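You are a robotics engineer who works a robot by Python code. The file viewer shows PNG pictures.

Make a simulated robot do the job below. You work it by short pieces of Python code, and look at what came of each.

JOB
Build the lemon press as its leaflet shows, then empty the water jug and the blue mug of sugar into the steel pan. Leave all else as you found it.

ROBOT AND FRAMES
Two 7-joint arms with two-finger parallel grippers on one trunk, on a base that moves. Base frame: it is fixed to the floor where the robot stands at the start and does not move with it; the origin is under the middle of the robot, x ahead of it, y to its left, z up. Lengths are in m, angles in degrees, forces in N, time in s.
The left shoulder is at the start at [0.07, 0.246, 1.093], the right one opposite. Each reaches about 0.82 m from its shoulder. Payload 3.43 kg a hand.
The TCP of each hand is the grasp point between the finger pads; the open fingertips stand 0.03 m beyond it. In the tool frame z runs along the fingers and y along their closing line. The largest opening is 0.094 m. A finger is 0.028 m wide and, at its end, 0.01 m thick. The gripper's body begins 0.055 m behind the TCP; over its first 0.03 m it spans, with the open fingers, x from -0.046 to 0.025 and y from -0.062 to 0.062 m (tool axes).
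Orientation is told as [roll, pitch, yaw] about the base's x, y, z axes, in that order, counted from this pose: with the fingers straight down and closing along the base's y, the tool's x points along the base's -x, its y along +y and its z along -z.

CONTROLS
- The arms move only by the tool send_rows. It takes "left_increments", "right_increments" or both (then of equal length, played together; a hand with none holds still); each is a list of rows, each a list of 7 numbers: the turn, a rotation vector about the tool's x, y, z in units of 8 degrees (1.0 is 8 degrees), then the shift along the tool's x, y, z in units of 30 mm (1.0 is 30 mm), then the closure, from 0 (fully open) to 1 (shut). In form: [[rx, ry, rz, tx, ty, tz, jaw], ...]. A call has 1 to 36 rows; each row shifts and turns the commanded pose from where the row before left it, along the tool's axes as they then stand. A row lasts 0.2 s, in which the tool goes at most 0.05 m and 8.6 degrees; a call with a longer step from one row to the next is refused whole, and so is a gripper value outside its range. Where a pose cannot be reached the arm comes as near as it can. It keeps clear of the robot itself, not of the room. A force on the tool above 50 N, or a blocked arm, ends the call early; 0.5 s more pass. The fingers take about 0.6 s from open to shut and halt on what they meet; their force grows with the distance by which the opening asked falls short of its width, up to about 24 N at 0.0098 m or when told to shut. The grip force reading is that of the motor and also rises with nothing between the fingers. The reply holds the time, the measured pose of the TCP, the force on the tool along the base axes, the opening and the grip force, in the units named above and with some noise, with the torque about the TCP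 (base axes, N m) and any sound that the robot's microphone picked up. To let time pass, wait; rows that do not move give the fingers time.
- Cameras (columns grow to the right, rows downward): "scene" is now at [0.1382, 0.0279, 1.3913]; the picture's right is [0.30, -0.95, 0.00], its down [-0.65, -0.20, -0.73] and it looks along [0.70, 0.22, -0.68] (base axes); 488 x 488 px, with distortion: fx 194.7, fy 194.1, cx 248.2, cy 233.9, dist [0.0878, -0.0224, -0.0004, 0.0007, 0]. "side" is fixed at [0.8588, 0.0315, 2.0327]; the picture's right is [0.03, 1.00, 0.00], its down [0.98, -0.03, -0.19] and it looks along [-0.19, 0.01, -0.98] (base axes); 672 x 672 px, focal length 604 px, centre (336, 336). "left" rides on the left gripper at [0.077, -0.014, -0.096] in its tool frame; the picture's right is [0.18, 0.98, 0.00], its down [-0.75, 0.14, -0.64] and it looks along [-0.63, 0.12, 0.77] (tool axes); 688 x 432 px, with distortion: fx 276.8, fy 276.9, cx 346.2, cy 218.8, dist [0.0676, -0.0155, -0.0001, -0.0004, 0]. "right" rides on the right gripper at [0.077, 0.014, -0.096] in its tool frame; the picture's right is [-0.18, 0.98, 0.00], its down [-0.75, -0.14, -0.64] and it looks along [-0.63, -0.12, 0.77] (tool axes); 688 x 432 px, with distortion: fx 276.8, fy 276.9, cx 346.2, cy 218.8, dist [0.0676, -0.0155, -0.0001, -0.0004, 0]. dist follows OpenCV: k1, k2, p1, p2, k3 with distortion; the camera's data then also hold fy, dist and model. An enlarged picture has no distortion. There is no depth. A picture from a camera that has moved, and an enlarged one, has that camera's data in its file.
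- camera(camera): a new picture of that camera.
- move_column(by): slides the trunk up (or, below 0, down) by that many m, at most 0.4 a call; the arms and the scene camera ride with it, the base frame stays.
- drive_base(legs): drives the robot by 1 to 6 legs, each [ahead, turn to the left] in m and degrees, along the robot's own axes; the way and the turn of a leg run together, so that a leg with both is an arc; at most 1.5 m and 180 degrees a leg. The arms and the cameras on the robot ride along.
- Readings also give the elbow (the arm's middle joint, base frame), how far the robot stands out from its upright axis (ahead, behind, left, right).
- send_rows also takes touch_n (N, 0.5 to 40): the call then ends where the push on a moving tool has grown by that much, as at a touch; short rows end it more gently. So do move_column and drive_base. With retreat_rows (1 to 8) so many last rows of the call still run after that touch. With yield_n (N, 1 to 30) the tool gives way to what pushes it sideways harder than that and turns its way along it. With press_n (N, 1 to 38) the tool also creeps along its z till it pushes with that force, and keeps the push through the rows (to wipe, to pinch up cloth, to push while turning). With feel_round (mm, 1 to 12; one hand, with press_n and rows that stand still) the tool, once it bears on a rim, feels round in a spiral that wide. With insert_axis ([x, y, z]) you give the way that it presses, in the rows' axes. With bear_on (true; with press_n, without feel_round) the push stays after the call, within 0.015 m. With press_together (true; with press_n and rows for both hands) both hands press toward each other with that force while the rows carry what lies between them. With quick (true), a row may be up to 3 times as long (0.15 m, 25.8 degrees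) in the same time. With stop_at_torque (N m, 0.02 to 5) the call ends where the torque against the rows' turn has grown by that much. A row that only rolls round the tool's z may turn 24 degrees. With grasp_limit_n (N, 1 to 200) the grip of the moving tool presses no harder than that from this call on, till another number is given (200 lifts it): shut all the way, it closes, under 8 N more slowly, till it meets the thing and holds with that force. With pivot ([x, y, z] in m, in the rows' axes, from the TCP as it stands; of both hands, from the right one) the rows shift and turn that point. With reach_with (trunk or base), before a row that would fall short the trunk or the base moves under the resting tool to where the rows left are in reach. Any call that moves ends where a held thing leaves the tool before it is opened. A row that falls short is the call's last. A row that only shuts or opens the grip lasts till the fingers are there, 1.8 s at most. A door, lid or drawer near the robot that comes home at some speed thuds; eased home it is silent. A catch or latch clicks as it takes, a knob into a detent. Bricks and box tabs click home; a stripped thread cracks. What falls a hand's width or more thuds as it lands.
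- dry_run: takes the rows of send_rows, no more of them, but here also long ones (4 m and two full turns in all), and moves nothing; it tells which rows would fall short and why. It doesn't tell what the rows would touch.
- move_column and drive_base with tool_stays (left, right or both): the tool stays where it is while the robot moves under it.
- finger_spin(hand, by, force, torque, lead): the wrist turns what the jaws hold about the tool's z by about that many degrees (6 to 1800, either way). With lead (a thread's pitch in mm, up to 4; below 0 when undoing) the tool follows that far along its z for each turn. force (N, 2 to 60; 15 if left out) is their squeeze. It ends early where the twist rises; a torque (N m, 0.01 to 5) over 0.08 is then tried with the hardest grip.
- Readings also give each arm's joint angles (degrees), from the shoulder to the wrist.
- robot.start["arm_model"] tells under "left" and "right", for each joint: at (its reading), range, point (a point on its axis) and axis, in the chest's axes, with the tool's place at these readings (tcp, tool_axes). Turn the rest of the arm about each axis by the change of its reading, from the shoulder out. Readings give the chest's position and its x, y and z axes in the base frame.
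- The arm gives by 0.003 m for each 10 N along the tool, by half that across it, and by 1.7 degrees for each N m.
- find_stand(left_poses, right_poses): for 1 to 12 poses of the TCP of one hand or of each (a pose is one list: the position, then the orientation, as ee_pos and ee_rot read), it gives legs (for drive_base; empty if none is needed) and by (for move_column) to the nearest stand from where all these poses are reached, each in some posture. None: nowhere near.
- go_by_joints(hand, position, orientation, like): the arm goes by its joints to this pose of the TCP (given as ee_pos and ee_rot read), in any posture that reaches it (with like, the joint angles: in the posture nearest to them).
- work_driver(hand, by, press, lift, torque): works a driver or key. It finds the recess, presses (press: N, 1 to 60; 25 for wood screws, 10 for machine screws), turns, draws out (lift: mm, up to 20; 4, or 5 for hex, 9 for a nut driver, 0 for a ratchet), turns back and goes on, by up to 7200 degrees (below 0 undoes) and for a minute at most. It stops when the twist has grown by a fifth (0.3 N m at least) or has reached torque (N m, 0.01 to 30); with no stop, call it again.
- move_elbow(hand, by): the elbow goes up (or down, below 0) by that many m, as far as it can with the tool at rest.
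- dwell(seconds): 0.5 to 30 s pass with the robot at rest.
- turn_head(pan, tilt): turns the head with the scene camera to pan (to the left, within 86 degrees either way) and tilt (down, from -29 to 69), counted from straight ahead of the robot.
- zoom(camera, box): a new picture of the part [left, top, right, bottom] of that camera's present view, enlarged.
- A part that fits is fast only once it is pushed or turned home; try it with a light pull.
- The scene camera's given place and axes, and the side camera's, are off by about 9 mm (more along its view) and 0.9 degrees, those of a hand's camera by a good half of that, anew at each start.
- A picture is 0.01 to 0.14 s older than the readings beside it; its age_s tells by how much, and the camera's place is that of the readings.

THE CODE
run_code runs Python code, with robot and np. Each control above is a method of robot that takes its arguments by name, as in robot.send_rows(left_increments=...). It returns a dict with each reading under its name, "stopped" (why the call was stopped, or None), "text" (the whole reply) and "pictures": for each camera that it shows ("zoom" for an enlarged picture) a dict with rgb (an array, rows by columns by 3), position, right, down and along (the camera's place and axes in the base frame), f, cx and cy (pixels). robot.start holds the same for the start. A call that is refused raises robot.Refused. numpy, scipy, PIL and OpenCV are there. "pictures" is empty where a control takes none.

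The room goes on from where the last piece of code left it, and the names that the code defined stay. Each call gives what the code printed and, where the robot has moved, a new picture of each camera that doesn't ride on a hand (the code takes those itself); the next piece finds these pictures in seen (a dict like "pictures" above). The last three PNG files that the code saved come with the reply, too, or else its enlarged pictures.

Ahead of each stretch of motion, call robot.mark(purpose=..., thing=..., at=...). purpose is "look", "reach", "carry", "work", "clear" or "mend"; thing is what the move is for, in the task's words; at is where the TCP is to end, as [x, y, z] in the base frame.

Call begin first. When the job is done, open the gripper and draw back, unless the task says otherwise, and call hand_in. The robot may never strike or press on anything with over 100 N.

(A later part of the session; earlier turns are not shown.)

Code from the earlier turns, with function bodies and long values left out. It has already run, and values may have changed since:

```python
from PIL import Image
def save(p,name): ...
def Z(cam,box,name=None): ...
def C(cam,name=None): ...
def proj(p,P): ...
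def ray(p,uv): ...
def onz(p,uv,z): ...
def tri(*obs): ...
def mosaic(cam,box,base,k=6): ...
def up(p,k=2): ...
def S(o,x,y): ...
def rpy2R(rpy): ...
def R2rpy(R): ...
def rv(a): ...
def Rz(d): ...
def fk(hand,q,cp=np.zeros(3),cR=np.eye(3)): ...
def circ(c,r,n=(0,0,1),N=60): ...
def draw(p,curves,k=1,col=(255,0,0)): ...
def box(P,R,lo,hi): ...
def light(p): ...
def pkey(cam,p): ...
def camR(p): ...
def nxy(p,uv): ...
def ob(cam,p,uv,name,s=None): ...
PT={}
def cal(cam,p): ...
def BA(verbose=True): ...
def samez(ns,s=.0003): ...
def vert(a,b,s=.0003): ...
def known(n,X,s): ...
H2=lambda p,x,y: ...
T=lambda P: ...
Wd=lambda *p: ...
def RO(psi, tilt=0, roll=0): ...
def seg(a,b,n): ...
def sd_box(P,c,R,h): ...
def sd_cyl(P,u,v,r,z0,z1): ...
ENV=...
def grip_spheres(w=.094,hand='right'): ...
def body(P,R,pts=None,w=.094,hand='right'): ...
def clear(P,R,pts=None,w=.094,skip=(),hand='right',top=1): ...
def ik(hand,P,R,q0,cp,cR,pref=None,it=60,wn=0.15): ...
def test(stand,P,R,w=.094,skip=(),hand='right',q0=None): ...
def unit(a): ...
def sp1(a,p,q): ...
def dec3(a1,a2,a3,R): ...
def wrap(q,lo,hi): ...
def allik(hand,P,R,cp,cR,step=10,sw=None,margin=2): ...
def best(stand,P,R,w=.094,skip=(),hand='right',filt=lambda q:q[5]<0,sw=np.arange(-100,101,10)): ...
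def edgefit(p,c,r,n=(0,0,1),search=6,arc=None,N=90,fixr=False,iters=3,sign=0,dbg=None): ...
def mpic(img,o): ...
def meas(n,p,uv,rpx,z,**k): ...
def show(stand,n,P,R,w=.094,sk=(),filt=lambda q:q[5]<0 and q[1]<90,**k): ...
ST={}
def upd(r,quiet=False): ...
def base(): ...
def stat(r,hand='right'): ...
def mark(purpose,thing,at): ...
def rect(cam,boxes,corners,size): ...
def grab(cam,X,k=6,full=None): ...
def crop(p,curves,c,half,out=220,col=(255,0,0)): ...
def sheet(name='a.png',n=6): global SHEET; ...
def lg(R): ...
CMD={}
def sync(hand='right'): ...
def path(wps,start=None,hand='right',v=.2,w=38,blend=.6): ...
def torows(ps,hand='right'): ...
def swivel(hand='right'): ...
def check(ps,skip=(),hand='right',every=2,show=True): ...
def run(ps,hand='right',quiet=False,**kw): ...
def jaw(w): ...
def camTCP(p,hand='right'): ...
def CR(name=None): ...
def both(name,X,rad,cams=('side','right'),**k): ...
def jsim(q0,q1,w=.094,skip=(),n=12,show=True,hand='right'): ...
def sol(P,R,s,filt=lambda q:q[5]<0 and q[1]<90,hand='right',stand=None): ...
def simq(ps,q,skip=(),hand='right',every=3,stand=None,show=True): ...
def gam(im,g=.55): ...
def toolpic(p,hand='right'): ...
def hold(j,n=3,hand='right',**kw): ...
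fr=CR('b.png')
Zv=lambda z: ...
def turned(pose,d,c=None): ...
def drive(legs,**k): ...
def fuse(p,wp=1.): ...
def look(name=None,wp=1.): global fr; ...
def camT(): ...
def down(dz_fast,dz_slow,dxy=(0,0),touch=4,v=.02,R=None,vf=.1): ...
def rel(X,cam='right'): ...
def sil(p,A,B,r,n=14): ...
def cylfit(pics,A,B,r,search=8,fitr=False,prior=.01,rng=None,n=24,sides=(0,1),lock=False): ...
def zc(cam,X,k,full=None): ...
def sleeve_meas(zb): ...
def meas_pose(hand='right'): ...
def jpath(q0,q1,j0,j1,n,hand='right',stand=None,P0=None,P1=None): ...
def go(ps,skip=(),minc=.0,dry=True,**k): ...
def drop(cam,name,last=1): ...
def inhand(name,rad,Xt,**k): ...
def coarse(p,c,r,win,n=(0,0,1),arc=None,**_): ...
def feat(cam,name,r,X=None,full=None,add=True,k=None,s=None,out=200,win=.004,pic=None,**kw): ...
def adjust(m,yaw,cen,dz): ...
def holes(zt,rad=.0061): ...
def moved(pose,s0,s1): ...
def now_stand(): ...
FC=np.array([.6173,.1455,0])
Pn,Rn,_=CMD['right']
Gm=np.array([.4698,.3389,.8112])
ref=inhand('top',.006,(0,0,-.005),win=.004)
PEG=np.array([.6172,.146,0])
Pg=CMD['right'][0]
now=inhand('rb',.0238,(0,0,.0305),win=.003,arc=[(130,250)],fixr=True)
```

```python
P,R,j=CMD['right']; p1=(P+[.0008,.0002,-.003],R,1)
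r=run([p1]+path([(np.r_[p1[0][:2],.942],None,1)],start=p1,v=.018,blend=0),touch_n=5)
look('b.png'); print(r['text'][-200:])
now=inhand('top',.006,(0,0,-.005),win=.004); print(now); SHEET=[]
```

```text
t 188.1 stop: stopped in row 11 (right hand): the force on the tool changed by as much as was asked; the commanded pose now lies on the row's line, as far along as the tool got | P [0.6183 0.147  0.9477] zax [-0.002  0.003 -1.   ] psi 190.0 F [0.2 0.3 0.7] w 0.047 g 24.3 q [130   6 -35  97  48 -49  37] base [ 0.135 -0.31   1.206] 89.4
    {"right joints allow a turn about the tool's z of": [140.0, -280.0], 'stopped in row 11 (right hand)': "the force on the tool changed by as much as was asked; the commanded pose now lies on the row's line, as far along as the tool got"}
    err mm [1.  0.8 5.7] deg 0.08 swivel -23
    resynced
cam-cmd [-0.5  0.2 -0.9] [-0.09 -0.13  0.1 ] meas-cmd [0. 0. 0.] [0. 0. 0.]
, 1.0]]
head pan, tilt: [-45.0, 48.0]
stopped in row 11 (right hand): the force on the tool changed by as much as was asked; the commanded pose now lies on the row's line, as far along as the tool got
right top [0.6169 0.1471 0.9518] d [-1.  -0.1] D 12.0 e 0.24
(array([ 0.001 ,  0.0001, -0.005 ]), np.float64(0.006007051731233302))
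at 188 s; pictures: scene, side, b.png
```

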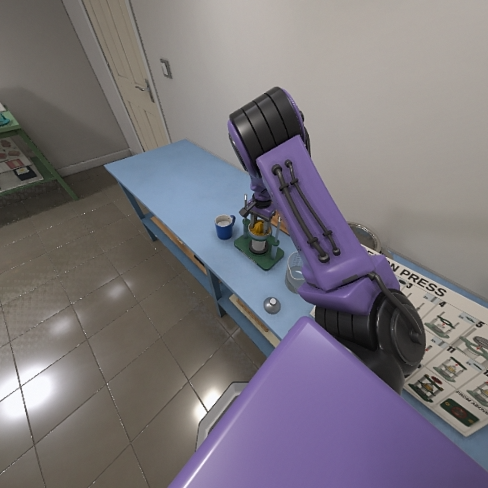

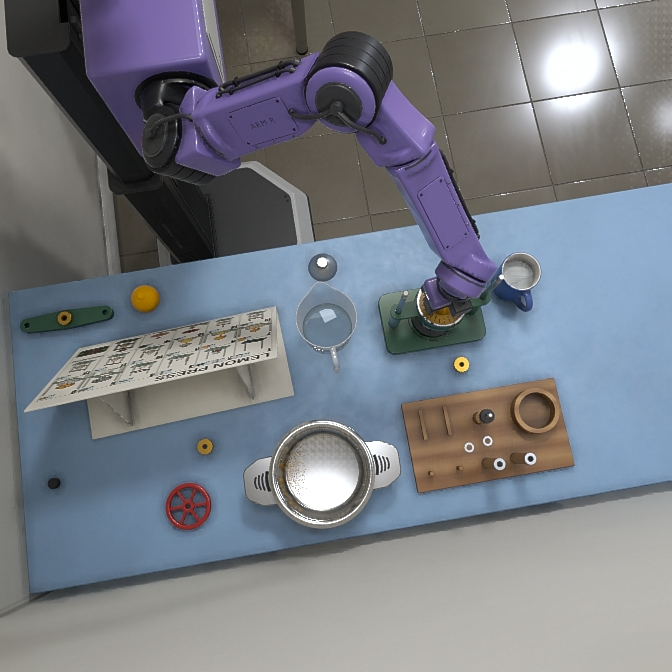

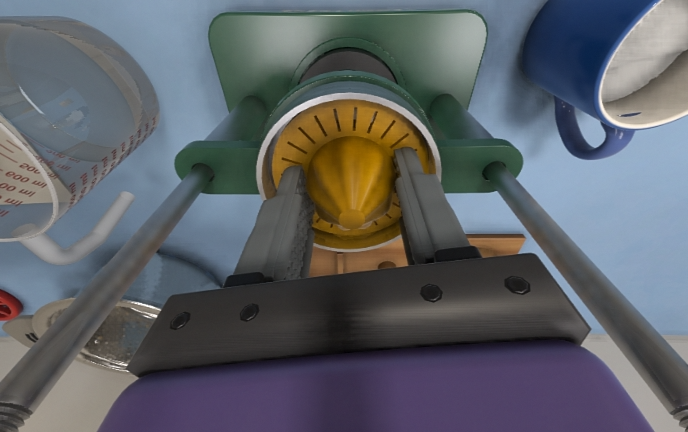

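```python
mark('work','yellow reamer',CMD['right'][0])
r=down(0,.006,touch=12,v=.01); look(); print(CMD['right'][0])
print(T(PT['lemon'])); LE=np.array([.4745,-.4445,0])
Pn,Rn,_=CMD['right']; s0=now_stand(); Gl=LE+Zv(.8115)
ENV['reamer']=lambda P:sd_cyl(P,.6172,.146,.02,.916,.952)
for phi in (0,10,20):
    s1=(s0[0],s0[1],phi,s0[3])
    for psi in (180,):
        hov=(LE+Zv(1.0),RO(psi),.2); pre=moved(hov,s1,s0); print(s1,pre[0])
        d=path([(Pn+Zv(.05),None,.4),((.53,.13,1.0),None,.3),pre],start=(Pn,Rn,.4)); q2=simq(d,ST['right_joint angles'],every=40)
        d=path([(Gl,None,.2)],start=hov); q3=simq(d,q2,stand=s1,every=4)
Image.new('RGB',(4,4)).save('n.png')
```

```text
t 189.6 stop: stopped in row 3 (right hand): the force on the tool changed by as much as was asked; the commanded pose now lies on the row's line, as far along as the tool got | P [0.6184 0.1473 0.9477] zax [-0.002  0.003 -1.   ] psi 190.0 F [ 0.2 -0.9  2.4] w 0.047 g 23.8 q [129   6 -35  97  48 -49  37] base [ 0.135 -0.31   1.206] 89.4
    {"right joints allow a turn about the tool's z of": [140.0, -280.0], 'stopped in row 3 (right hand)': "the force on the tool changed by as much as was asked; the commanded pose now lies on the row's line, as far along as the tool got"}
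    err mm [0.2 0.2 6.3] deg 0.06 swivel -23
    resynced
cam-cmd [-0.5  0.2 -1. ] [-0.09 -0.16  0.1 ] meas-cmd [0. 0. 0.] [0. 0. 0.]
[0.6182 0.1474 0.9474]
[ 0.4745 -0.4428  0.8163]
(np.float64(0.13458629776903816), np.float64(-0.31037423935118036), 0, np.float64(1.2055)) [0.2726 0.028  1.    ]
   16 [0.273 0.028 1.   ] [169 -19  19 136  37 -35   8] e0.000 sw-14 (0.207, 'cap', 'hand')
worst (0.001, 'funnel', 'hand', 0) rows 17 maxerr 0.000 maxdq 6
   3 [ 0.474 -0.444  0.906] [147 -20  17 132  36 -15  -3] e0.000 sw-7 (0.094, 'leaf', 'hand')
   7 [ 0.474 -0.444  0.812] [125 -19  12 122  33  -1 -10] e0.000 sw-0 (0.055, 'leaf', 'hand')
worst (0.055, 'leaf', 'hand', 7) rows 8 maxerr 0.000 maxdq 9
(np.float64(0.13458629776903816), np.float64(-0.31037423935118036), 10, np.float64(1.2055)) [ 0.3292 -0.0011  1.    ]
   15 [ 0.329 -0.001  1.   ] [169  -9  12 143  22 -30  18] e0.008 sw-6 (0.17, 'cap', 'hand')
worst (0.001, 'funnel', 'hand', 0) rows 16 maxerr 0.008 maxdq 12
   3 [ 0.474 -0.444  0.906] [146  -9  10 140  19  -6   7] e0.000 sw-2 (0.094, 'leaf', 'hand')
   7 [ 0.474 -0.444  0.812] [123  -8   8 130  15   9   2] e0.000 sw3 (0.055, 'leaf', 'hand')
worst (0.055, 'leaf', 'hand', 7) rows 8 maxerr 0.008 maxdq 10
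(np.float64(0.13458629776903816), np.float64(-0.31037423935118036), 20, np.float64(1.2055)) [ 0.38   -0.0396  1.    ]
   14 [ 0.38 -0.04  1.  ] [166 -22  -3 143  53 -42  -4] e0.046 sw-22 (0.138, 'jug', 'hand')
worst (0.001, 'funnel', 'hand', 0) rows 15 maxerr 0.046 maxdq 7
   3 [ 0.474 -0.444  0.906] [144  -7   0 143  68  -7 -40] e0.023 sw-6 (0.094, 'leaf', 'hand')
   7 [ 0.474 -0.444  0.812] [120  24   7 137  39  29 -49] e0.000 sw26 (0.055, 'leaf', 'hand')
worst (0.055, 'leaf', 'hand', 7) rows 8 maxerr 0.045 maxdq 26
at 190 s; pictures: scene, side
```

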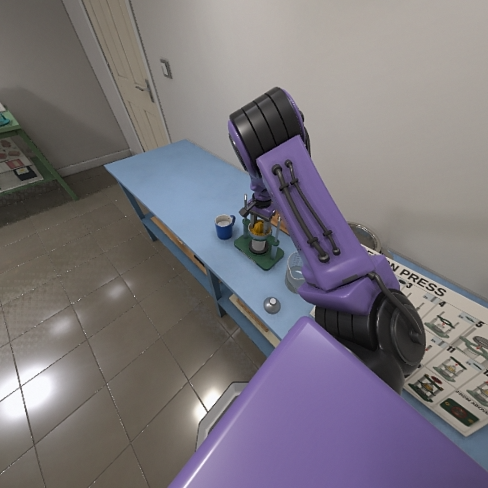

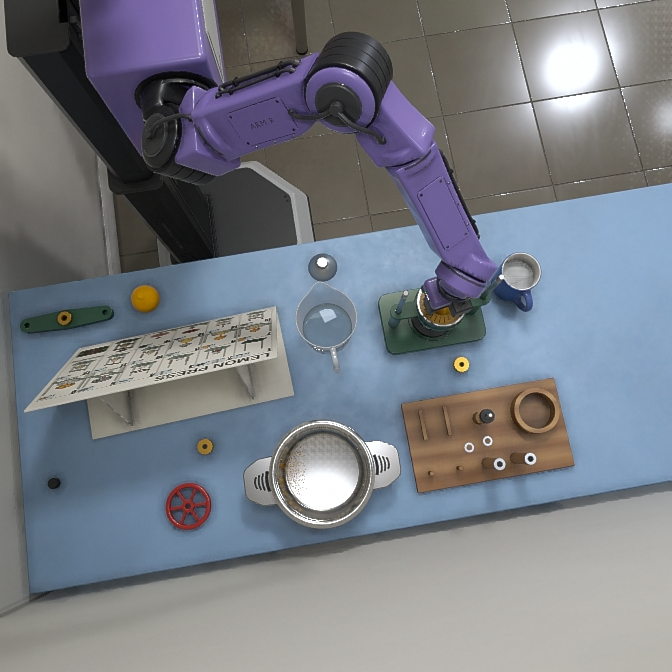

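```python
s1=(s0[0],s0[1],-3,s0[3]); hov=(LE+Zv(.97),RO(175),.17); pre=moved(hov,s1,s0)
mark('clear','yellow reamer',Pn+Zv(.05)); hold(jaw(.053),1,quiet=True)
mark('reach','lemon half',Gl)
d=path([(Pn+Zv(.055),None,jaw(.053)),((.52,.14,1.0),None,.3),pre])
q2=simq(d,ST['right_joint angles'],every=40); q3=simq(path([(Gl,None,.2)],start=hov),q2,stand=s1,every=40)
go(d)
drive([[0,s1[2]-s0[2]]])
go(path([(Gl+Zv(.055),RO(175),.17)],v=.15))
look('b.png')
feat('right','lemon',.0065,full=fr,out=260,add=False);feat('right','lb',.0292,X=np.r_[PT['lemon'][:2],.782],full=fr,out=260,add=False,arc=[(100,250)]); sheet('a.png')
```

```text
17 [0.255 0.035 0.97 ] [162 -22  21 132  39 -30   8] e0.000 sw-13 (0.199, 'cap', 'hand')
worst (0.003, 'funnel', 'hand', 0) rows 18 maxerr 0.000 maxdq 5
   6 [ 0.474 -0.444  0.812] [125 -22  14 120  19  -3  11] e0.000 sw-1 (0.052, 'leaf', 'hand')
worst (0.052, 'leaf', 'hand', 5) rows 7 maxerr 0.000 maxdq 9
worst (0.003, 'funnel', 'hand', 0) rows 18 maxerr 0.000 maxdq 5
t 194.4 stop: None | P [0.2539 0.0351 0.9674] zax [ 0.003 -0.004 -1.   ] psi 267.3 F [-0.4 -0.3 -0.1] w 0.0782 g 0.1 q [158 -13  22 133  14 -26  27] base [ 0.134 -0.309  1.206] 89.4
    {"right joints allow a turn about the tool's z of": [30.0, -280.0]}
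    err mm [-0.8  0.3 -2.6] deg 0.30 swivel -3
t 198.8 stop: None | P [ 0.4713 -0.4424  0.9677] zax [-0.004 -0.001 -1.   ] psi 175.2 F [-0.3 -0.3 -0.2] w 0.0782 g 0.1 q [158 -13  22 133  14 -26  27] base [ 0.134 -0.308  1.206] -2.6
worst (0.071, 'leaf', 'hand', 6) rows 7 maxerr 0.000 maxdq 5
t 200.7 stop: None | P [ 0.4757 -0.4445  0.8669] zax [-0.005 -0.001 -1.   ] psi 175.2 F [-0.8  0.3  0.6] w 0.0782 g 0.0 q [136 -17  18 125  -1 -10  32] base [ 0.135 -0.308  1.206] -2.6
    {"right joints allow a turn about the tool's z of": [0.0, -280.0]}
    err mm [ 1.2 -0.   0.4] deg 0.35 swivel 1
cam-cmd [ 1.6 -0.3 -0.8] [-0.07  0.47  0.14] meas-cmd [ 1.2 -0.   0.4] [-0.07  0.31  0.15]
right lemon [ 0.473  -0.4433  0.8163] d [-1.5 -0.5] D 13.8 e 0.23
right lb [ 0.4725 -0.4432  0.782 ] d [-2.  -0.4] D 56.8 e 0.21
at 201 s; pictures: scene, side, b.png, a.png
```

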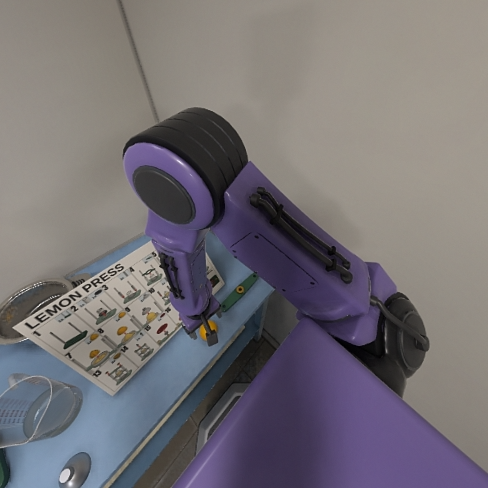

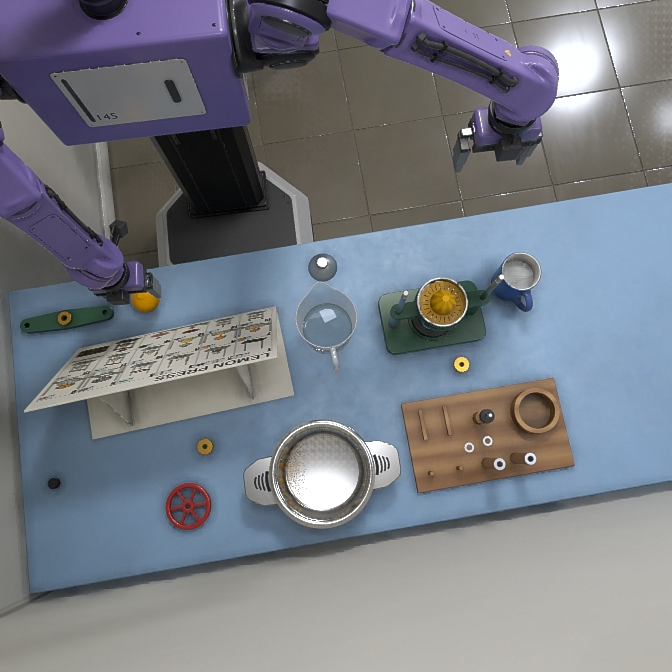

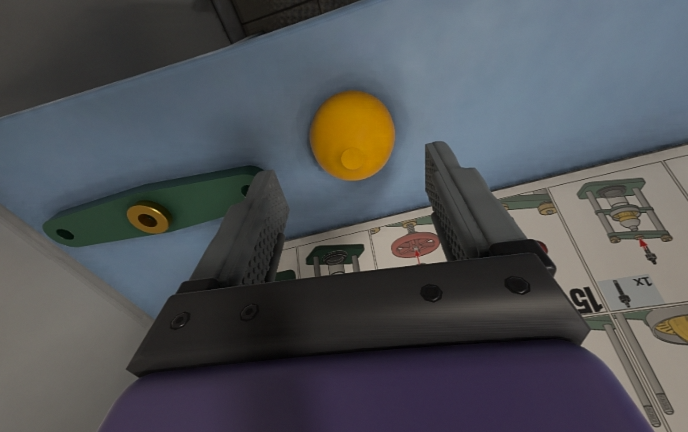

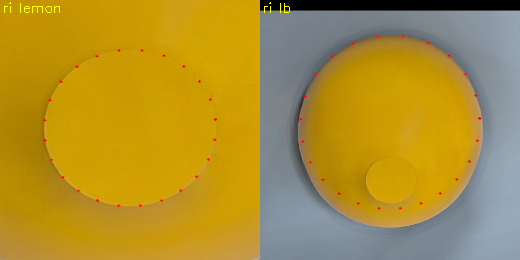

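```python
feat('right','barA',.006,full=fr,win=.005);feat('right','boss',.0065,full=fr,win=.005)
for n,rad in [('barA',.006),('barB',.006),('boss',.0065)]: feat('side',n,rad,win=.003)
rt,_=feat('side','rtop',.006,X=Wd(PEG+Zv(.952)),add=False)
Gl=np.array([.4732,-.4434,.8113])
run(path([(Gl+Zv(.004),RO(175),.24)],v=.08,blend=.4),quiet=True)
r=run(path([(Gl,RO(175),.24)],v=.02,blend=0),touch_n=3,quiet=True)
hold(jaw(.049),1); look()
ref=inhand('top',.0069,(0,0,-.005),win=.004); print(ref); sheet('a.png',7)
RTOP=T(rt)
mark('carry','lemon half',np.r_[RTOP[:2],.97])
s0=now_stand(); s1=(s0[0],s0[1],90,s0[3]); Pg,Rg,_=CMD['right']
go(path([(Pg+Zv(.04),None,None,.08),(Pg+[.015,0,.16],RO(150),None)],v=.16))
assert ST['right_width']>.05
drive([[0,90-s0[2]]])
d=path([((.50,.135,1.02),RO(200),None),(np.r_[RTOP[:2],1.02],RO(190),None),(np.r_[RTOP[:2],.995],None,None)],v=.17)
simq(d,ST['right_joint angles']);
```

```text
right barA [ 0.4906 -0.6917  0.7927] d [-0.7  0.7] D 11.7 e 0.27
right boss [ 0.4906 -0.61    0.8008] d [-0.6  0.2] D 13.1 e 0.12
side barA [ 0.4914 -0.6924  0.7927] d [0.1 0. ] D 11.9 e 0.24
side barB [ 0.4909 -0.5283  0.7927] d [-0.1  0.2] D 11.9 e 0.24
side boss [ 0.4912 -0.6104  0.8008] d [-0.  -0.2] D 13.0 e 0.23
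side rtop [0.6172 0.148  0.952 ] d [-0.  2.] D 12.0 e 0.13
t 204.7 stop: None | P [ 0.4731 -0.4438  0.8111] zax [ 0.003 -0.002 -1.   ] psi 175.1 F [-0.2 -0.6 -0.4] w 0.0579 g 20.4 q [122 -10  18 120 -78 -12 104] base [ 0.135 -0.308  1.205] -2.6
    {'left_mean force': [-0.11, 0.07, -0.26], 'right_mean force': [0.01, -0.21, 0.56], "right joints allow a turn about the tool's z of": [110.0, -280.0]}
    err mm [-0.1 -0.4 -0.2] deg 0.27 swivel 12
cam-cmd [1.4 1.  0.1] [-0.17  0.03 -0.07] meas-cmd [-0.1 -0.4 -0.2] [-0.12 -0.19  0.15]
right top [ 0.4746 -0.4424  0.8164] d [0. 0.] D 13.9 e 0.23
(array([-0.   ,  0.   , -0.005]), np.float64(0.006932807507087415))
worst (0.054, 'leaf', 'hand', 0) rows 10 maxerr 0.000 maxdq 7
t 207.2 stop: None | P [ 0.4869 -0.4436  0.9719] zax [ 0.005  0.001 -1.   ] psi 149.8 F [ 0.4  0.2 -0.2] w 0.0579 g 20.9 q [145  13  30 130 -42 -40 104] base [ 0.135 -0.308  1.206] -2.6
    {"right joints allow a turn about the tool's z of": [130.0, -310.0]}
    err mm [-1.7 -0.4  0.6] deg 0.38 swivel 27
t 211.7 stop: None | P [0.2474 0.052  0.9717] zax [-0.001  0.002 -1.   ] psi 243.1 F [ 0.3 -1.  -0.5] w 0.0579 g 20.4 q [145  13  30 130 -41 -40 104] base [ 0.135 -0.308  1.206] 90.5
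   2 [0.292 0.067 0.98 ] [149  19  24 131 -40 -42 103] e0.000 sw27 (0.204, 'cap', 'hand')
   5 [0.381 0.096 0.997] [155  28  10 128 -37 -48 102] e0.000 sw30 (0.174, 'funnel', 'hand')
   8 [0.47  0.125 1.014] [160  35  -1 119 -32 -55 101] e0.000 sw32 (0.102, 'funnel', 'hand')
   11 [0.563 0.142 1.02 ] [161  41  -9 107 -28 -60  98] e0.000 sw34 (0.048, 'reamer', 'hand')
   14 [0.617 0.148 1.001] [157  45 -12  99 -29 -61  95] e0.000 sw34 (0.021, 'reamer', 'hand')
   15 [0.617 0.148 0.995] [156  45 -12  99 -29 -60  95] e0.000 sw34 (0.016, 'reamer', 'hand')
worst (0.016, 'reamer', 'hand', 15) rows 16 maxerr 0.000 maxdq 5
at 212 s; pictures: scene, side, a.png
```

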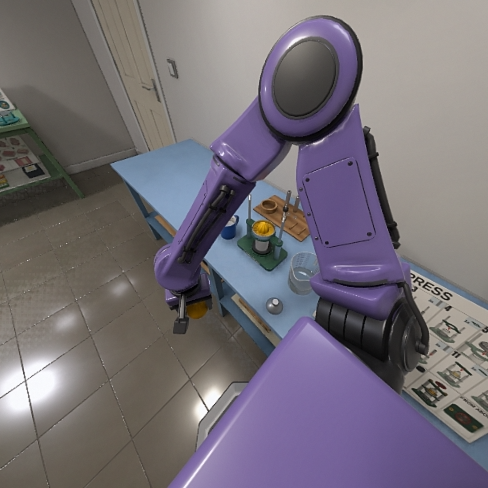

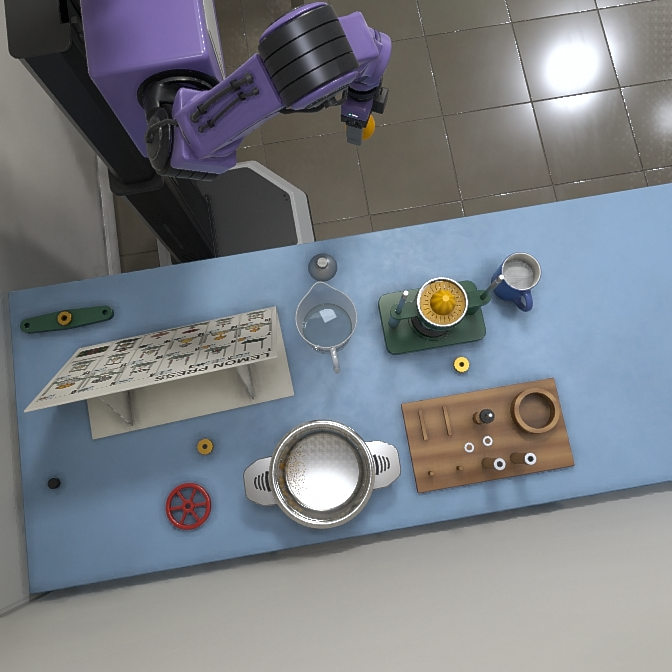

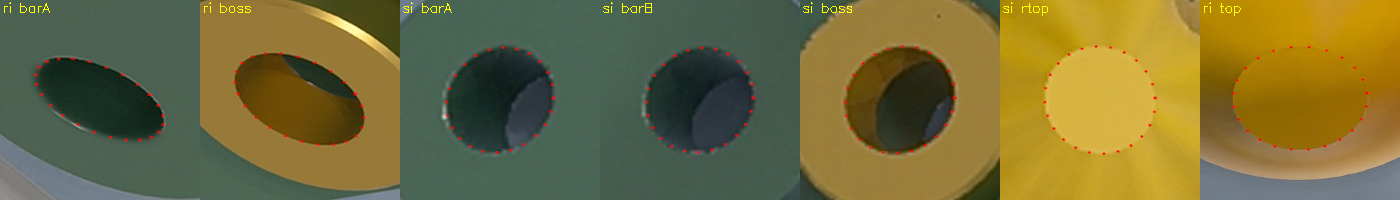

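```python
fs=C('scene')
feat('side','rimI',.0438,X=Wd(FC+Zv(.928)),add=False,arc=[(60,210)],win=.002,fixr=True);feat('side','disc',.0422,X=Wd(PEG+Zv(.9163)),add=False,arc=[(100,200)],win=.002,fixr=True)
feat('side','rbase',.0238,X=Wd(PEG+Zv(.917)),add=False,arc=[(-100,30)],win=.003,fixr=True)
PT['rtop']=Wd(RTOP); feat('side','rtop',.006);feat('scene','rtop',.006,full=fs); feat('scene','rodLt',.004,full=fs,win=.002); sheet('n.png'); BA(); print(T(PT['rtop']))
a=grab('side',Wd(FC+Zv(.92)),6); b=grab('scene',Wd(FC+Zv(.92)),6,fs)
save(np.hstack([up(a['rgb'][136:536,136:536],1.5),up(b['rgb'][144:344,144:344],3)]),'a.png')
```

```text
side rimI [0.6169 0.1462 0.928 ] d [-0.4  0.7] D 87.6 e 0.29
side disc [0.6171 0.1475 0.9163] d [-0.1  1.5] D 84.4 e 0.24
side rbase [0.6176 0.1476 0.917 ] d [0.4 1.6] D 47.6 e 0.22
side rtop [0.6172 0.148  0.952 ] d [-0. -0.] D 12.0 e 0.24
scene rtop [0.6192 0.1478 0.952 ] d [ 2.  -0.2] D 12.4 e 0.26
scene rodLt [0.6185 0.226  1.0462] d [ 1.1 -1.1] D 7.9 e 0.25
cost 39.8 n 124 bad []
side [-0.48 -0.33  0.61] [-6.3 -0.9  5.9]
scene [-0.52  0.23 -0.63] [-0.4 -2.9  9. ]
left [-0.  0.  0.] [0. 0. 0.]
right [ 0.54 -0.3  -0.19] [-1.2  1.9 -6. ]
[0.6174 0.1477 0.9532]
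at 212 s; pictures: n.png, a.png
```

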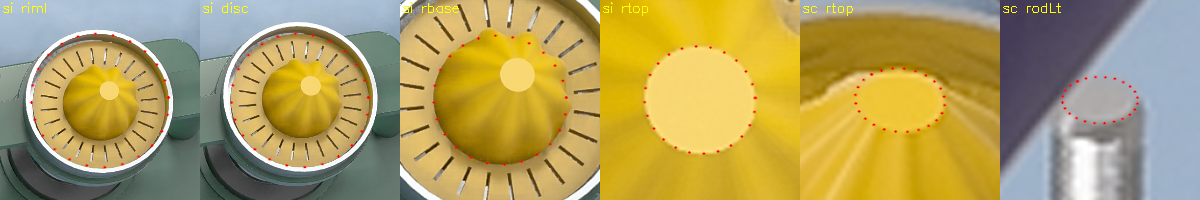

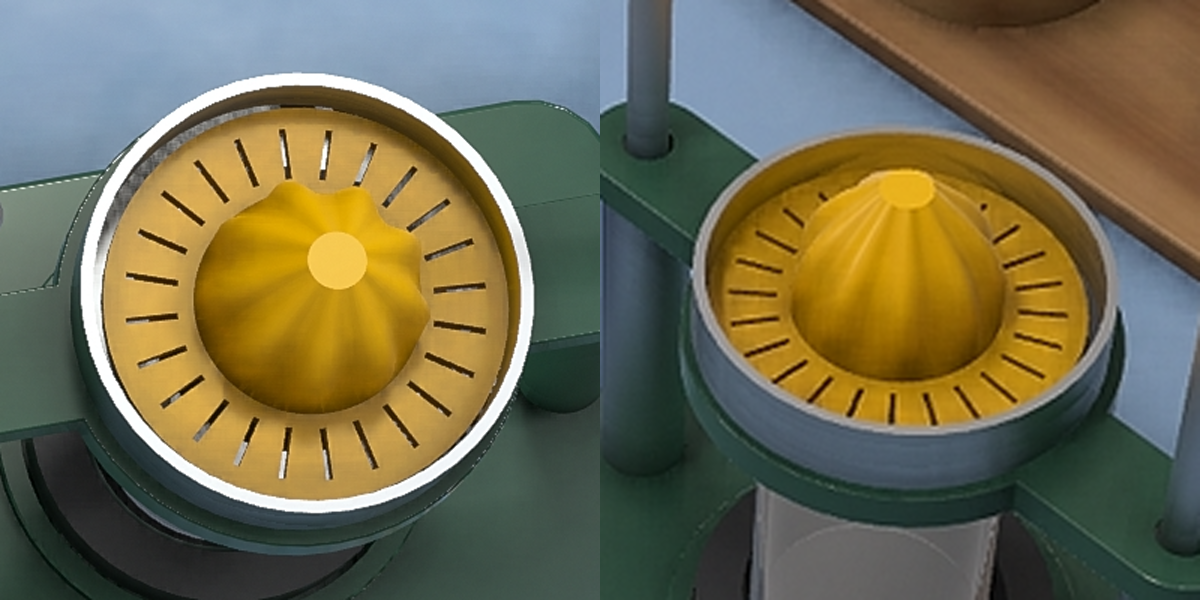

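```python
RTOP=T(PT['rtop'])
d=path([((.50,.135,1.02),RO(205),None),(np.r_[RTOP[:2],1.02],RO(195),None),(np.r_[RTOP[:2],.995],None,None)],v=.17)
go(d); look('b.png')
now=inhand('top',.0069,(0,0,-.005),win=.004); print(now)
t,_=feat('right','rim',.0465,X=Wd(.6169,.1462,.928),full=fr,add=False,arc=[(120,240)],fixr=True,win=.003);print(camTCP(fr)[0],CMD['right'][0]); SHEET=[]
```

```text
worst (0.016, 'reamer', 'hand', 15) rows 16 maxerr 0.000 maxdq 5
t 215.4 stop: None | P [0.617  0.1476 0.9951] zax [-0.003  0.003 -1.   ] psi 195.1 F [-0.3 -0.3 -1. ] w 0.0579 g 20.6 q [156  46 -11  99 -29 -61  90] base [ 0.135 -0.308  1.206] 90.5
    {"right joints allow a turn about the tool's z of": [140.0, -290.0]}
    err mm [-0.4 -0.1  0.1] deg 0.27 swivel 34
cam-cmd [-0.2  1.9  1.3] [0.05 0.09 0.31] meas-cmd [-0.4 -0.1  0.1] [0.17 0.15 0.15]
right top [0.6174 0.1496 1.0013] d [0.1 0. ] D 13.9 e 0.22
(array([-0.0001,  0.    , -0.005 ]), np.float64(0.006933688200158621))
right rim [0.6163 0.1463 0.928 ] d [-0.6  0.1] D 93.0 e 0.38
[0.6173 0.1496 0.9963] [0.6172 0.1483 0.9955]
at 215 s; pictures: scene, side, b.png
```

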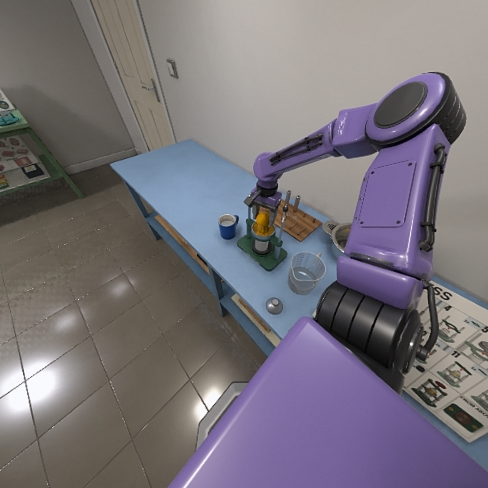

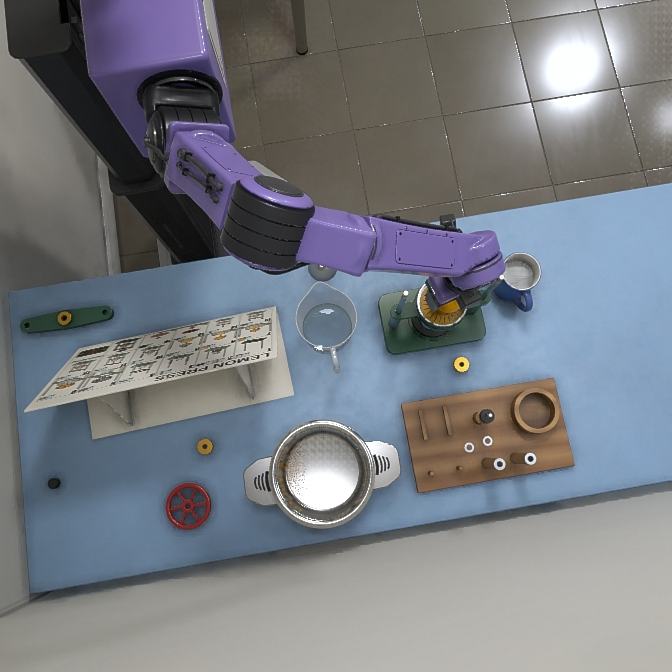

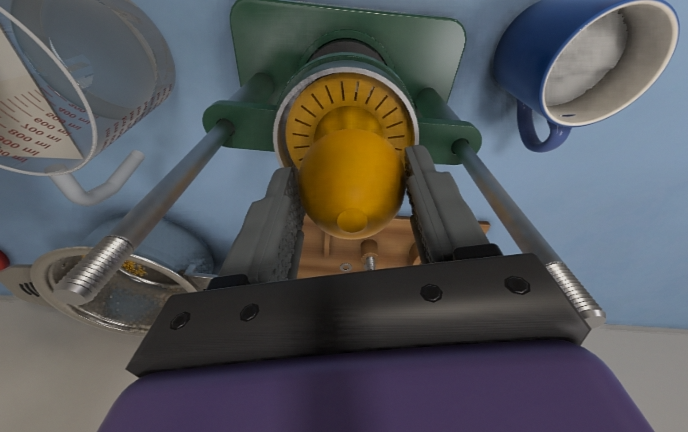

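```python
r=down(.010,.032,(-.0007,-.0027),touch=4,v=.02,vf=.05)
look('b.png')
now=inhand('top',.0069,(0,0,-.005),win=.004); print(now); SHEET=[]
fs=C('scene'); b=grab('scene',Wd(FC+Zv(.94)),6,fs); save(up(b['rgb'][144:344,144:344],3),'a.png')
```

```text
t 218.2 stop: stopped in row 6 (right hand): the force on the tool changed by as much as was asked; the commanded pose now lies on the row's line, as far along as the tool got | P [0.6174 0.1462 0.9718] zax [-0.003  0.005 -1.   ] psi 195.1 F [0.1 0.1 1.1] w 0.0579 g 20.6 q [153  47 -11  99 -32 -57  89] base [ 0.135 -0.307  1.204] 90.5
    {"right joints allow a turn about the tool's z of": [140.0, -290.0], 'stopped in row 6 (right hand)': "the force on the tool changed by as much as was asked; the commanded pose now lies on the row's line, as far along as the tool got"}
    err mm [ 0.9  0.6 18.3] deg 0.21 swivel 34
    resynced
cam-cmd [ 0.   0.3 -0.6] [-0.17 -0.07  0.16] meas-cmd [0. 0. 0.] [0. 0. 0.]
right top [0.6176 0.1465 0.9762] d [0.1 0.1] D 13.9 e 0.24
(array([-0.0001,  0.    , -0.005 ]), np.float64(0.006932183382487165))
at 218 s; pictures: scene, side, b.png, a.png
```

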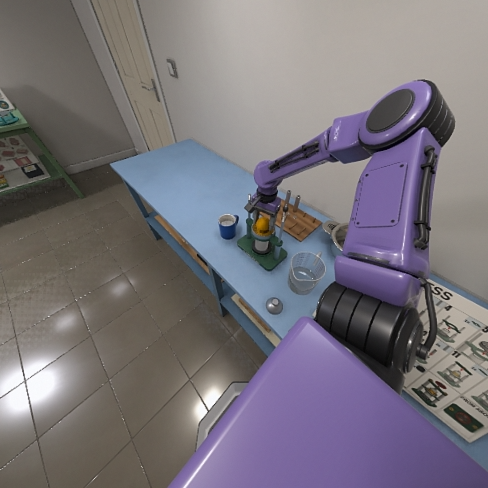

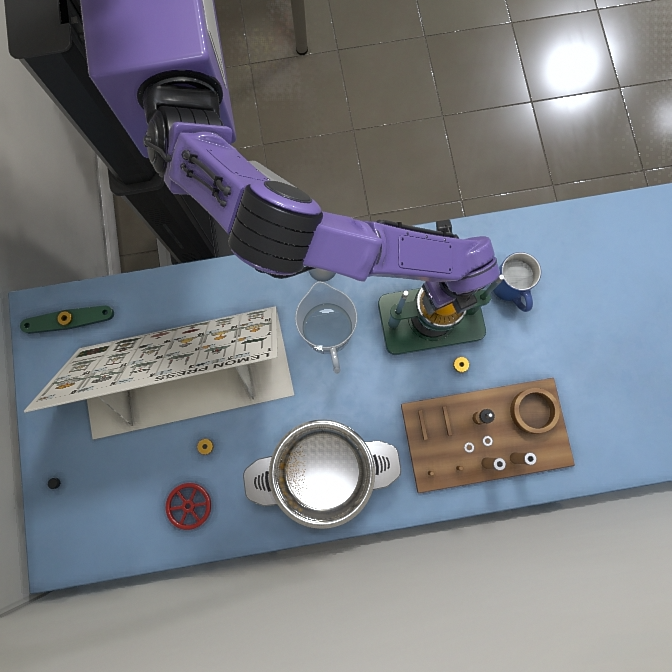

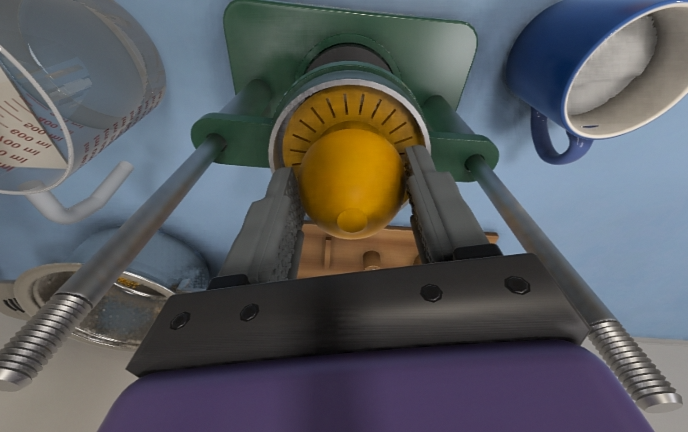

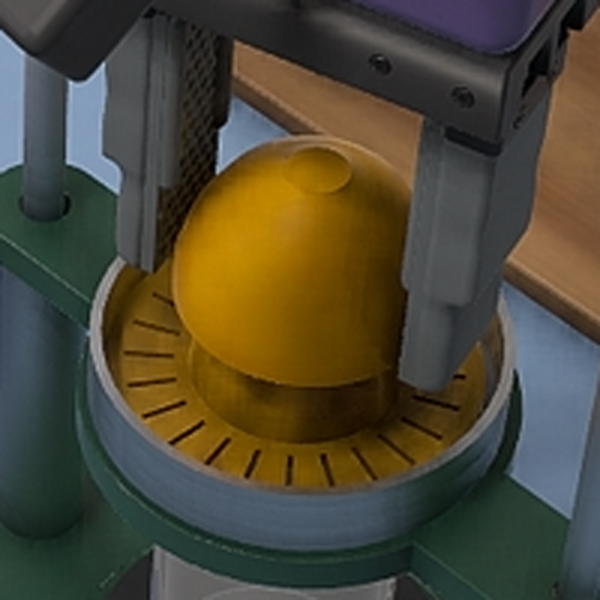

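```python
mark('work','lemon half',CMD['right'][0])
r=down(0,.008,touch=9,v=.01); look(); print(CMD['right'][0])
print(inhand('top',.0069,(0,0,-.005),win=.004)); SHEET=[]
print(T(PT['cap'])); Gc=np.r_[T(PT['cap'])[:2],.8335]
ENV['lemon']=lambda P:sd_cyl(P,.6172,.146,.027,.94,.972)
Pn,Rn,_=CMD['right']; s0=now_stand()
for psi in (195,240,270):
    d=path([(Pn+Zv(.05),None,.3),((.52,.13,1.02),None,.4),((.47,.0,.96),RO(psi),.5),(Gc+Zv(.05),None,.55),(Gc,None,.55)],start=(Pn,Rn,.3)); q2=simq(d,ST['right_joint angles'],every=3,skip=['cap'])
Image.new('RGB',(4,4)).save('n.png')
```

```text
t 219.6 stop: stopped in row 4 (right hand): the force on the tool changed by as much as was asked; the commanded pose now lies on the row's line, as far along as the tool got | P [0.6171 0.1463 0.9718] zax [-0.003  0.005 -1.   ] psi 195.1 F [0.4 0.  3.4] w 0.0579 g 21.0 q [153  46 -11  99 -31 -57  89] base [ 0.135 -0.308  1.204] 90.5
    {"right joints allow a turn about the tool's z of": [140.0, -290.0], 'stopped in row 4 (right hand)': "the force on the tool changed by as much as was asked; the commanded pose now lies on the row's line, as far along as the tool got"}
    err mm [-0.3 -0.   8.2] deg 0.08 swivel 33
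    resynced
cam-cmd [ 0.1  0.3 -0.6] [-0.16 -0.13  0.15] meas-cmd [0. 0. 0.] [0. 0. 0.]
[0.6172 0.1464 0.9716]
right top [0.6174 0.1466 0.9762] d [0.1 0. ] D 13.9 e 0.22
(array([-0.0001,  0.    , -0.005 ]), np.float64(0.006937451770872286))
[ 0.4679 -0.0607  0.8164]
   2 [0.599 0.143 1.009] [160  43 -12 103 -28 -61  92] e0.000 sw34 (0.011, 'lemon', 'hand')
   5 [0.518 0.109 1.01 ] [164  35 -11 119 -30 -52 101] e0.000 sw30 (0.068, 'lemon', 'hand')
   8 [0.479 0.019 0.965] [167  29 -18 139 -44 -33 107] e0.000 sw22 (0.07, 'jug', 'hand')
   11 [ 0.468 -0.049  0.886] [141  12 -21 143 -60   5 109] e0.014 sw-5 (0.053, 'jug', 'hand')
   14 [ 0.468 -0.061  0.834] [123   0 -20 141 -53  27 102] e0.000 sw-23 (0.035, 'jug', 'hand')
worst (0.005, 'lemon', 'hand', 0) rows 15 maxerr 0.015 maxdq 18
   2 [0.598 0.143 1.009] [160  43 -12 103 -28 -61  92] e0.000 sw34 (0.011, 'lemon', 'hand')
   5 [0.52  0.115 1.013] [164  37 -10 117 -31 -55  97] e0.000 sw32 (0.066, 'lemon', 'hand')
   8 [0.491 0.055 0.985] [169  36 -15 132 -42 -45  83] e0.000 sw31 (0.08, 'rodR', 'hand')
   11 [ 0.471 -0.01   0.944] [165  30 -20 143 -57 -28  73] e0.004 sw23 (0.056, 'jug', 'hand')
   14 [ 0.468 -0.058  0.859] [128  -4 -22 143 -66  26  70] e0.006 sw-25 (0.033, 'jug', 'hand')
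   16 [ 0.468 -0.061  0.834] [121  -7 -21 141 -60  33  64] e0.000 sw-30 (0.031, 'jug', 'hand')
worst (0.005, 'lemon', 'hand', 0) rows 17 maxerr 0.014 maxdq 28
   2 [0.598 0.143 1.009] [160  43 -12 103 -28 -61  92] e0.000 sw34 (0.011, 'lemon', 'hand')
   5 [0.522 0.121 1.016] [163  37  -9 116 -30 -56  96] e0.000 sw32 (0.062, 'lemon', 'hand')
   8 [0.502 0.084 0.999] [168  41 -11 125 -41 -54  84] e0.000 sw36 (0.066, 'rodR', 'hand')
   11 [0.488 0.046 0.981] [169  35 -16 134 -43 -43  61] e0.000 sw29 (0.076, 'rodR', 'hand')
   14 [0.474 0.007 0.96 ] [169  32 -19 142 -52 -34  45] e0.000 sw26 (0.063, 'jug', 'hand')
   17 [ 0.468 -0.049  0.887] [139   7 -21 143 -78  11  52] e0.014 sw-10 (0.045, 'jug', 'hand')
   20 [ 0.468 -0.061  0.834] [121  -7 -21 141 -60  33  34] e0.000 sw-30 (0.032, 'jug', 'hand')
worst (0.005, 'lemon', 'hand', 0) rows 21 maxerr 0.014 maxdq 29
at 220 s; pictures: scene, side
```

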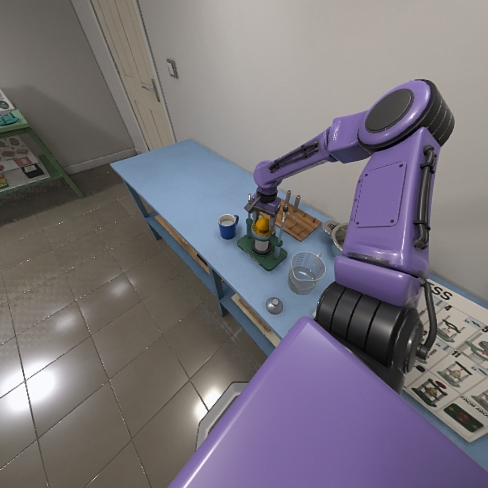

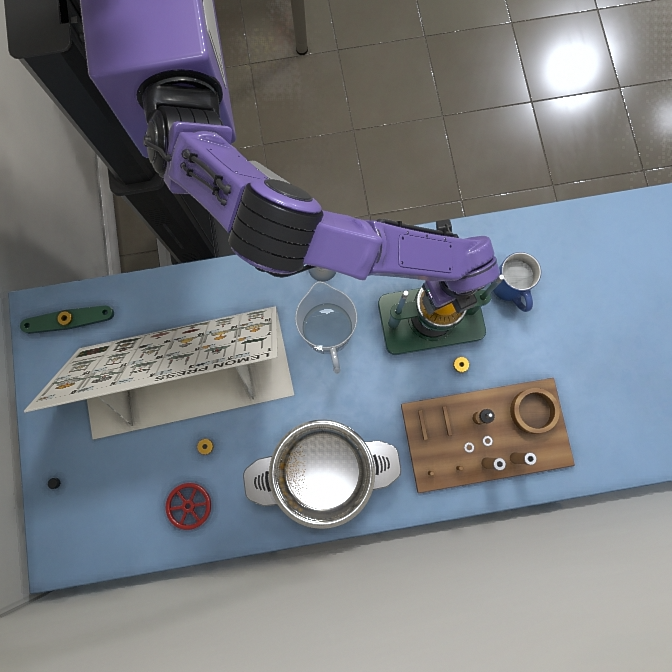

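```python
ENV['jug']=lambda P:np.minimum(np.minimum(sd_cyl(P,.612,-.066,.061,.78,.915),sd_cyl(P,.7,-.062,.02,.8,.915)),sd_cyl(P,.552,-.073,.016,.89,.915))
s1=(s0[0],s0[1]-.10,s0[2],s0[3])
a=path([(Pn+Zv(.05),None,.3),((.51,.135,1.02),RO(205),.45)],start=(Pn,Rn,.3)); qa=simq(a,ST['right_joint angles'],every=30)
for psi in (215,):
    d=path([((.47,-.04,.97),RO(psi),.55),(Gc+Zv(.05),None,.55),(Gc,None,.55)],start=moved(a[-1],s0,s1)); q2=simq(d,qa,every=3,skip=['cap'],stand=s1)
    e=path([(Gc+Zv(.10),None,1),((.50,.125,1.04),RO(195),1),((.617,.146,1.04),None,1),((.617,.146,1.01),None,1)],start=d[-1]); q2=simq(e,q2,every=3,skip=['cap'],stand=s1)
Image.new('RGB',(4,4)).save('n.png')
```

```text
6 [0.51  0.135 1.02 ] [161  37  -5 114 -30 -58  95] e0.000 sw32 (0.065, 'lemon', 'hand')
worst (0.004, 'lemon', 'hand', 1) rows 7 maxerr 0.000 maxdq 4
   2 [ 0.487 -0.009  0.989] [163  36  -8 125 -38 -49  94] e0.000 sw31 (0.063, 'jug', 'hand')
   5 [ 0.468 -0.056  0.892] [146  30  -9 131 -61 -24 101] e0.000 sw20 (0.035, 'jug', 'hand')
   8 [ 0.468 -0.061  0.834] [130  21  -9 126 -73  -7 110] e0.000 sw7 (0.025, 'jug', 'hand')
worst (0.025, 'jug', 'hand', 7) rows 9 maxerr 0.000 maxdq 9
   2 [ 0.468 -0.059  0.891] [146  31 -10 131 -63 -23 103] e0.000 sw20 (0.042, 'jug', 'hand')
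   5 [0.479 0.003 0.97 ] [156  36  -5 122 -40 -46  99] e0.000 sw31 (0.081, 'jug', 'hand')
   8 [0.501 0.099 1.025] [148  34   5  99 -23 -63 101] e0.000 sw31 (0.088, 'lemon', 'hand')
   11 [0.585 0.14  1.035] [140  39   6  80 -18 -73  94] e0.000 sw33 (0.035, 'lemon', 'hand')
   14 [0.617 0.146 1.01 ] [135  41   7  73 -18 -73  89] e0.000 sw33 (0.01, 'lemon', 'hand')
worst (0.01, 'lemon', 'hand', 14) rows 15 maxerr 0.000 maxdq 9
at 220 s; pictures: none, as the robot has not moved
```

```python
mark('clear','lemon half',Pn+Zv(.05)); hold(jaw(.068),1,quiet=True)
mark('reach','steel press cap',Gc)
go(path([(Pn+Zv(.05),None,jaw(.068)),((.51,.135,1.02),RO(205),.45)]))
drive([[-.10,0]])
go(path([((.465,-.045,.97),RO(215),.55),(Gc+Zv(.04),None,.55)],v=.15),skip=['cap'])
look('b.png')
feat('right','capk',.0095,X=PT['cap'],full=fr,add=False,out=260);feat('right','cb',.0312,X=np.r_[PT['cap'][:2],.781],full=fr,out=260,add=False,arc=[(140,290)])
fs=C('scene'); PT['ltop']=Wd(.6172,.146,.9765); feat('side','ltop',.0069,out=260);feat('scene','ltop',.0069,full=fs,out=260);sheet('a.png')
```

```text
worst (0.005, 'lemon', 'hand', 1) rows 7 maxerr 0.000 maxdq 4
t 222.7 stop: None | P [0.5098 0.1346 1.0192] zax [ 0.002 -0.001 -1.   ] psi 204.8 F [ 0.5 -0.1  0.4] w 0.0516 g 0.0 q [160  37  -5 114 -30 -57  95] base [ 0.134 -0.31   1.207] 90.5
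    {"right joints allow a turn about the tool's z of": [140.0, -300.0]}
    err mm [-0.2 -0.4 -0.8] deg 0.21 swivel 32
t 224.9 stop: None | P [0.5113 0.0336 1.0214] zax [ 0.002 -0.001 -1.   ] psi 204.8 F [ 0.   0.  -0.5] w 0.0516 g 0.0 q [160  37  -5 113 -30 -57  94] base [ 0.137 -0.41   1.207] 90.9
worst (0.033, 'jug', 'hand', 9) rows 10 maxerr 0.000 maxdq 7
t 227.3 stop: None | P [ 0.4669 -0.0608  0.872 ] zax [-0.002 -0.006 -1.   ] psi 214.8 F [-0.5  0.8 -0.7] w 0.0427 g 0.1 q [140  27  -9 129 -64 -17 103] base [ 0.136 -0.41   1.206] 90.9
    {"right joints allow a turn about the tool's z of": [190.0, -290.0]}
    err mm [-0.9 -0.  -1.5] deg 0.44 swivel 15
cam-cmd [-0.9  0.7 -0.7] [-0.21  0.07 -0.06] meas-cmd [-0.9 -0.  -1.5] [-0.34  0.13 -0.25]
right capk [ 0.4686 -0.0607  0.8164] d [0.7 0. ] D 18.9 e 0.57
right cb [ 0.4673 -0.061   0.781 ] d [-0.6 -0.3] D 62.8 e 0.01
side ltop [0.618  0.147  0.9765] d [0.8 1. ] D 13.9 e 0.23
scene ltop [0.6198 0.1479 0.9765] d [2.6 1.9] D 15.4 e 0.47
at 227 s; pictures: scene, side, b.png, a.png
```

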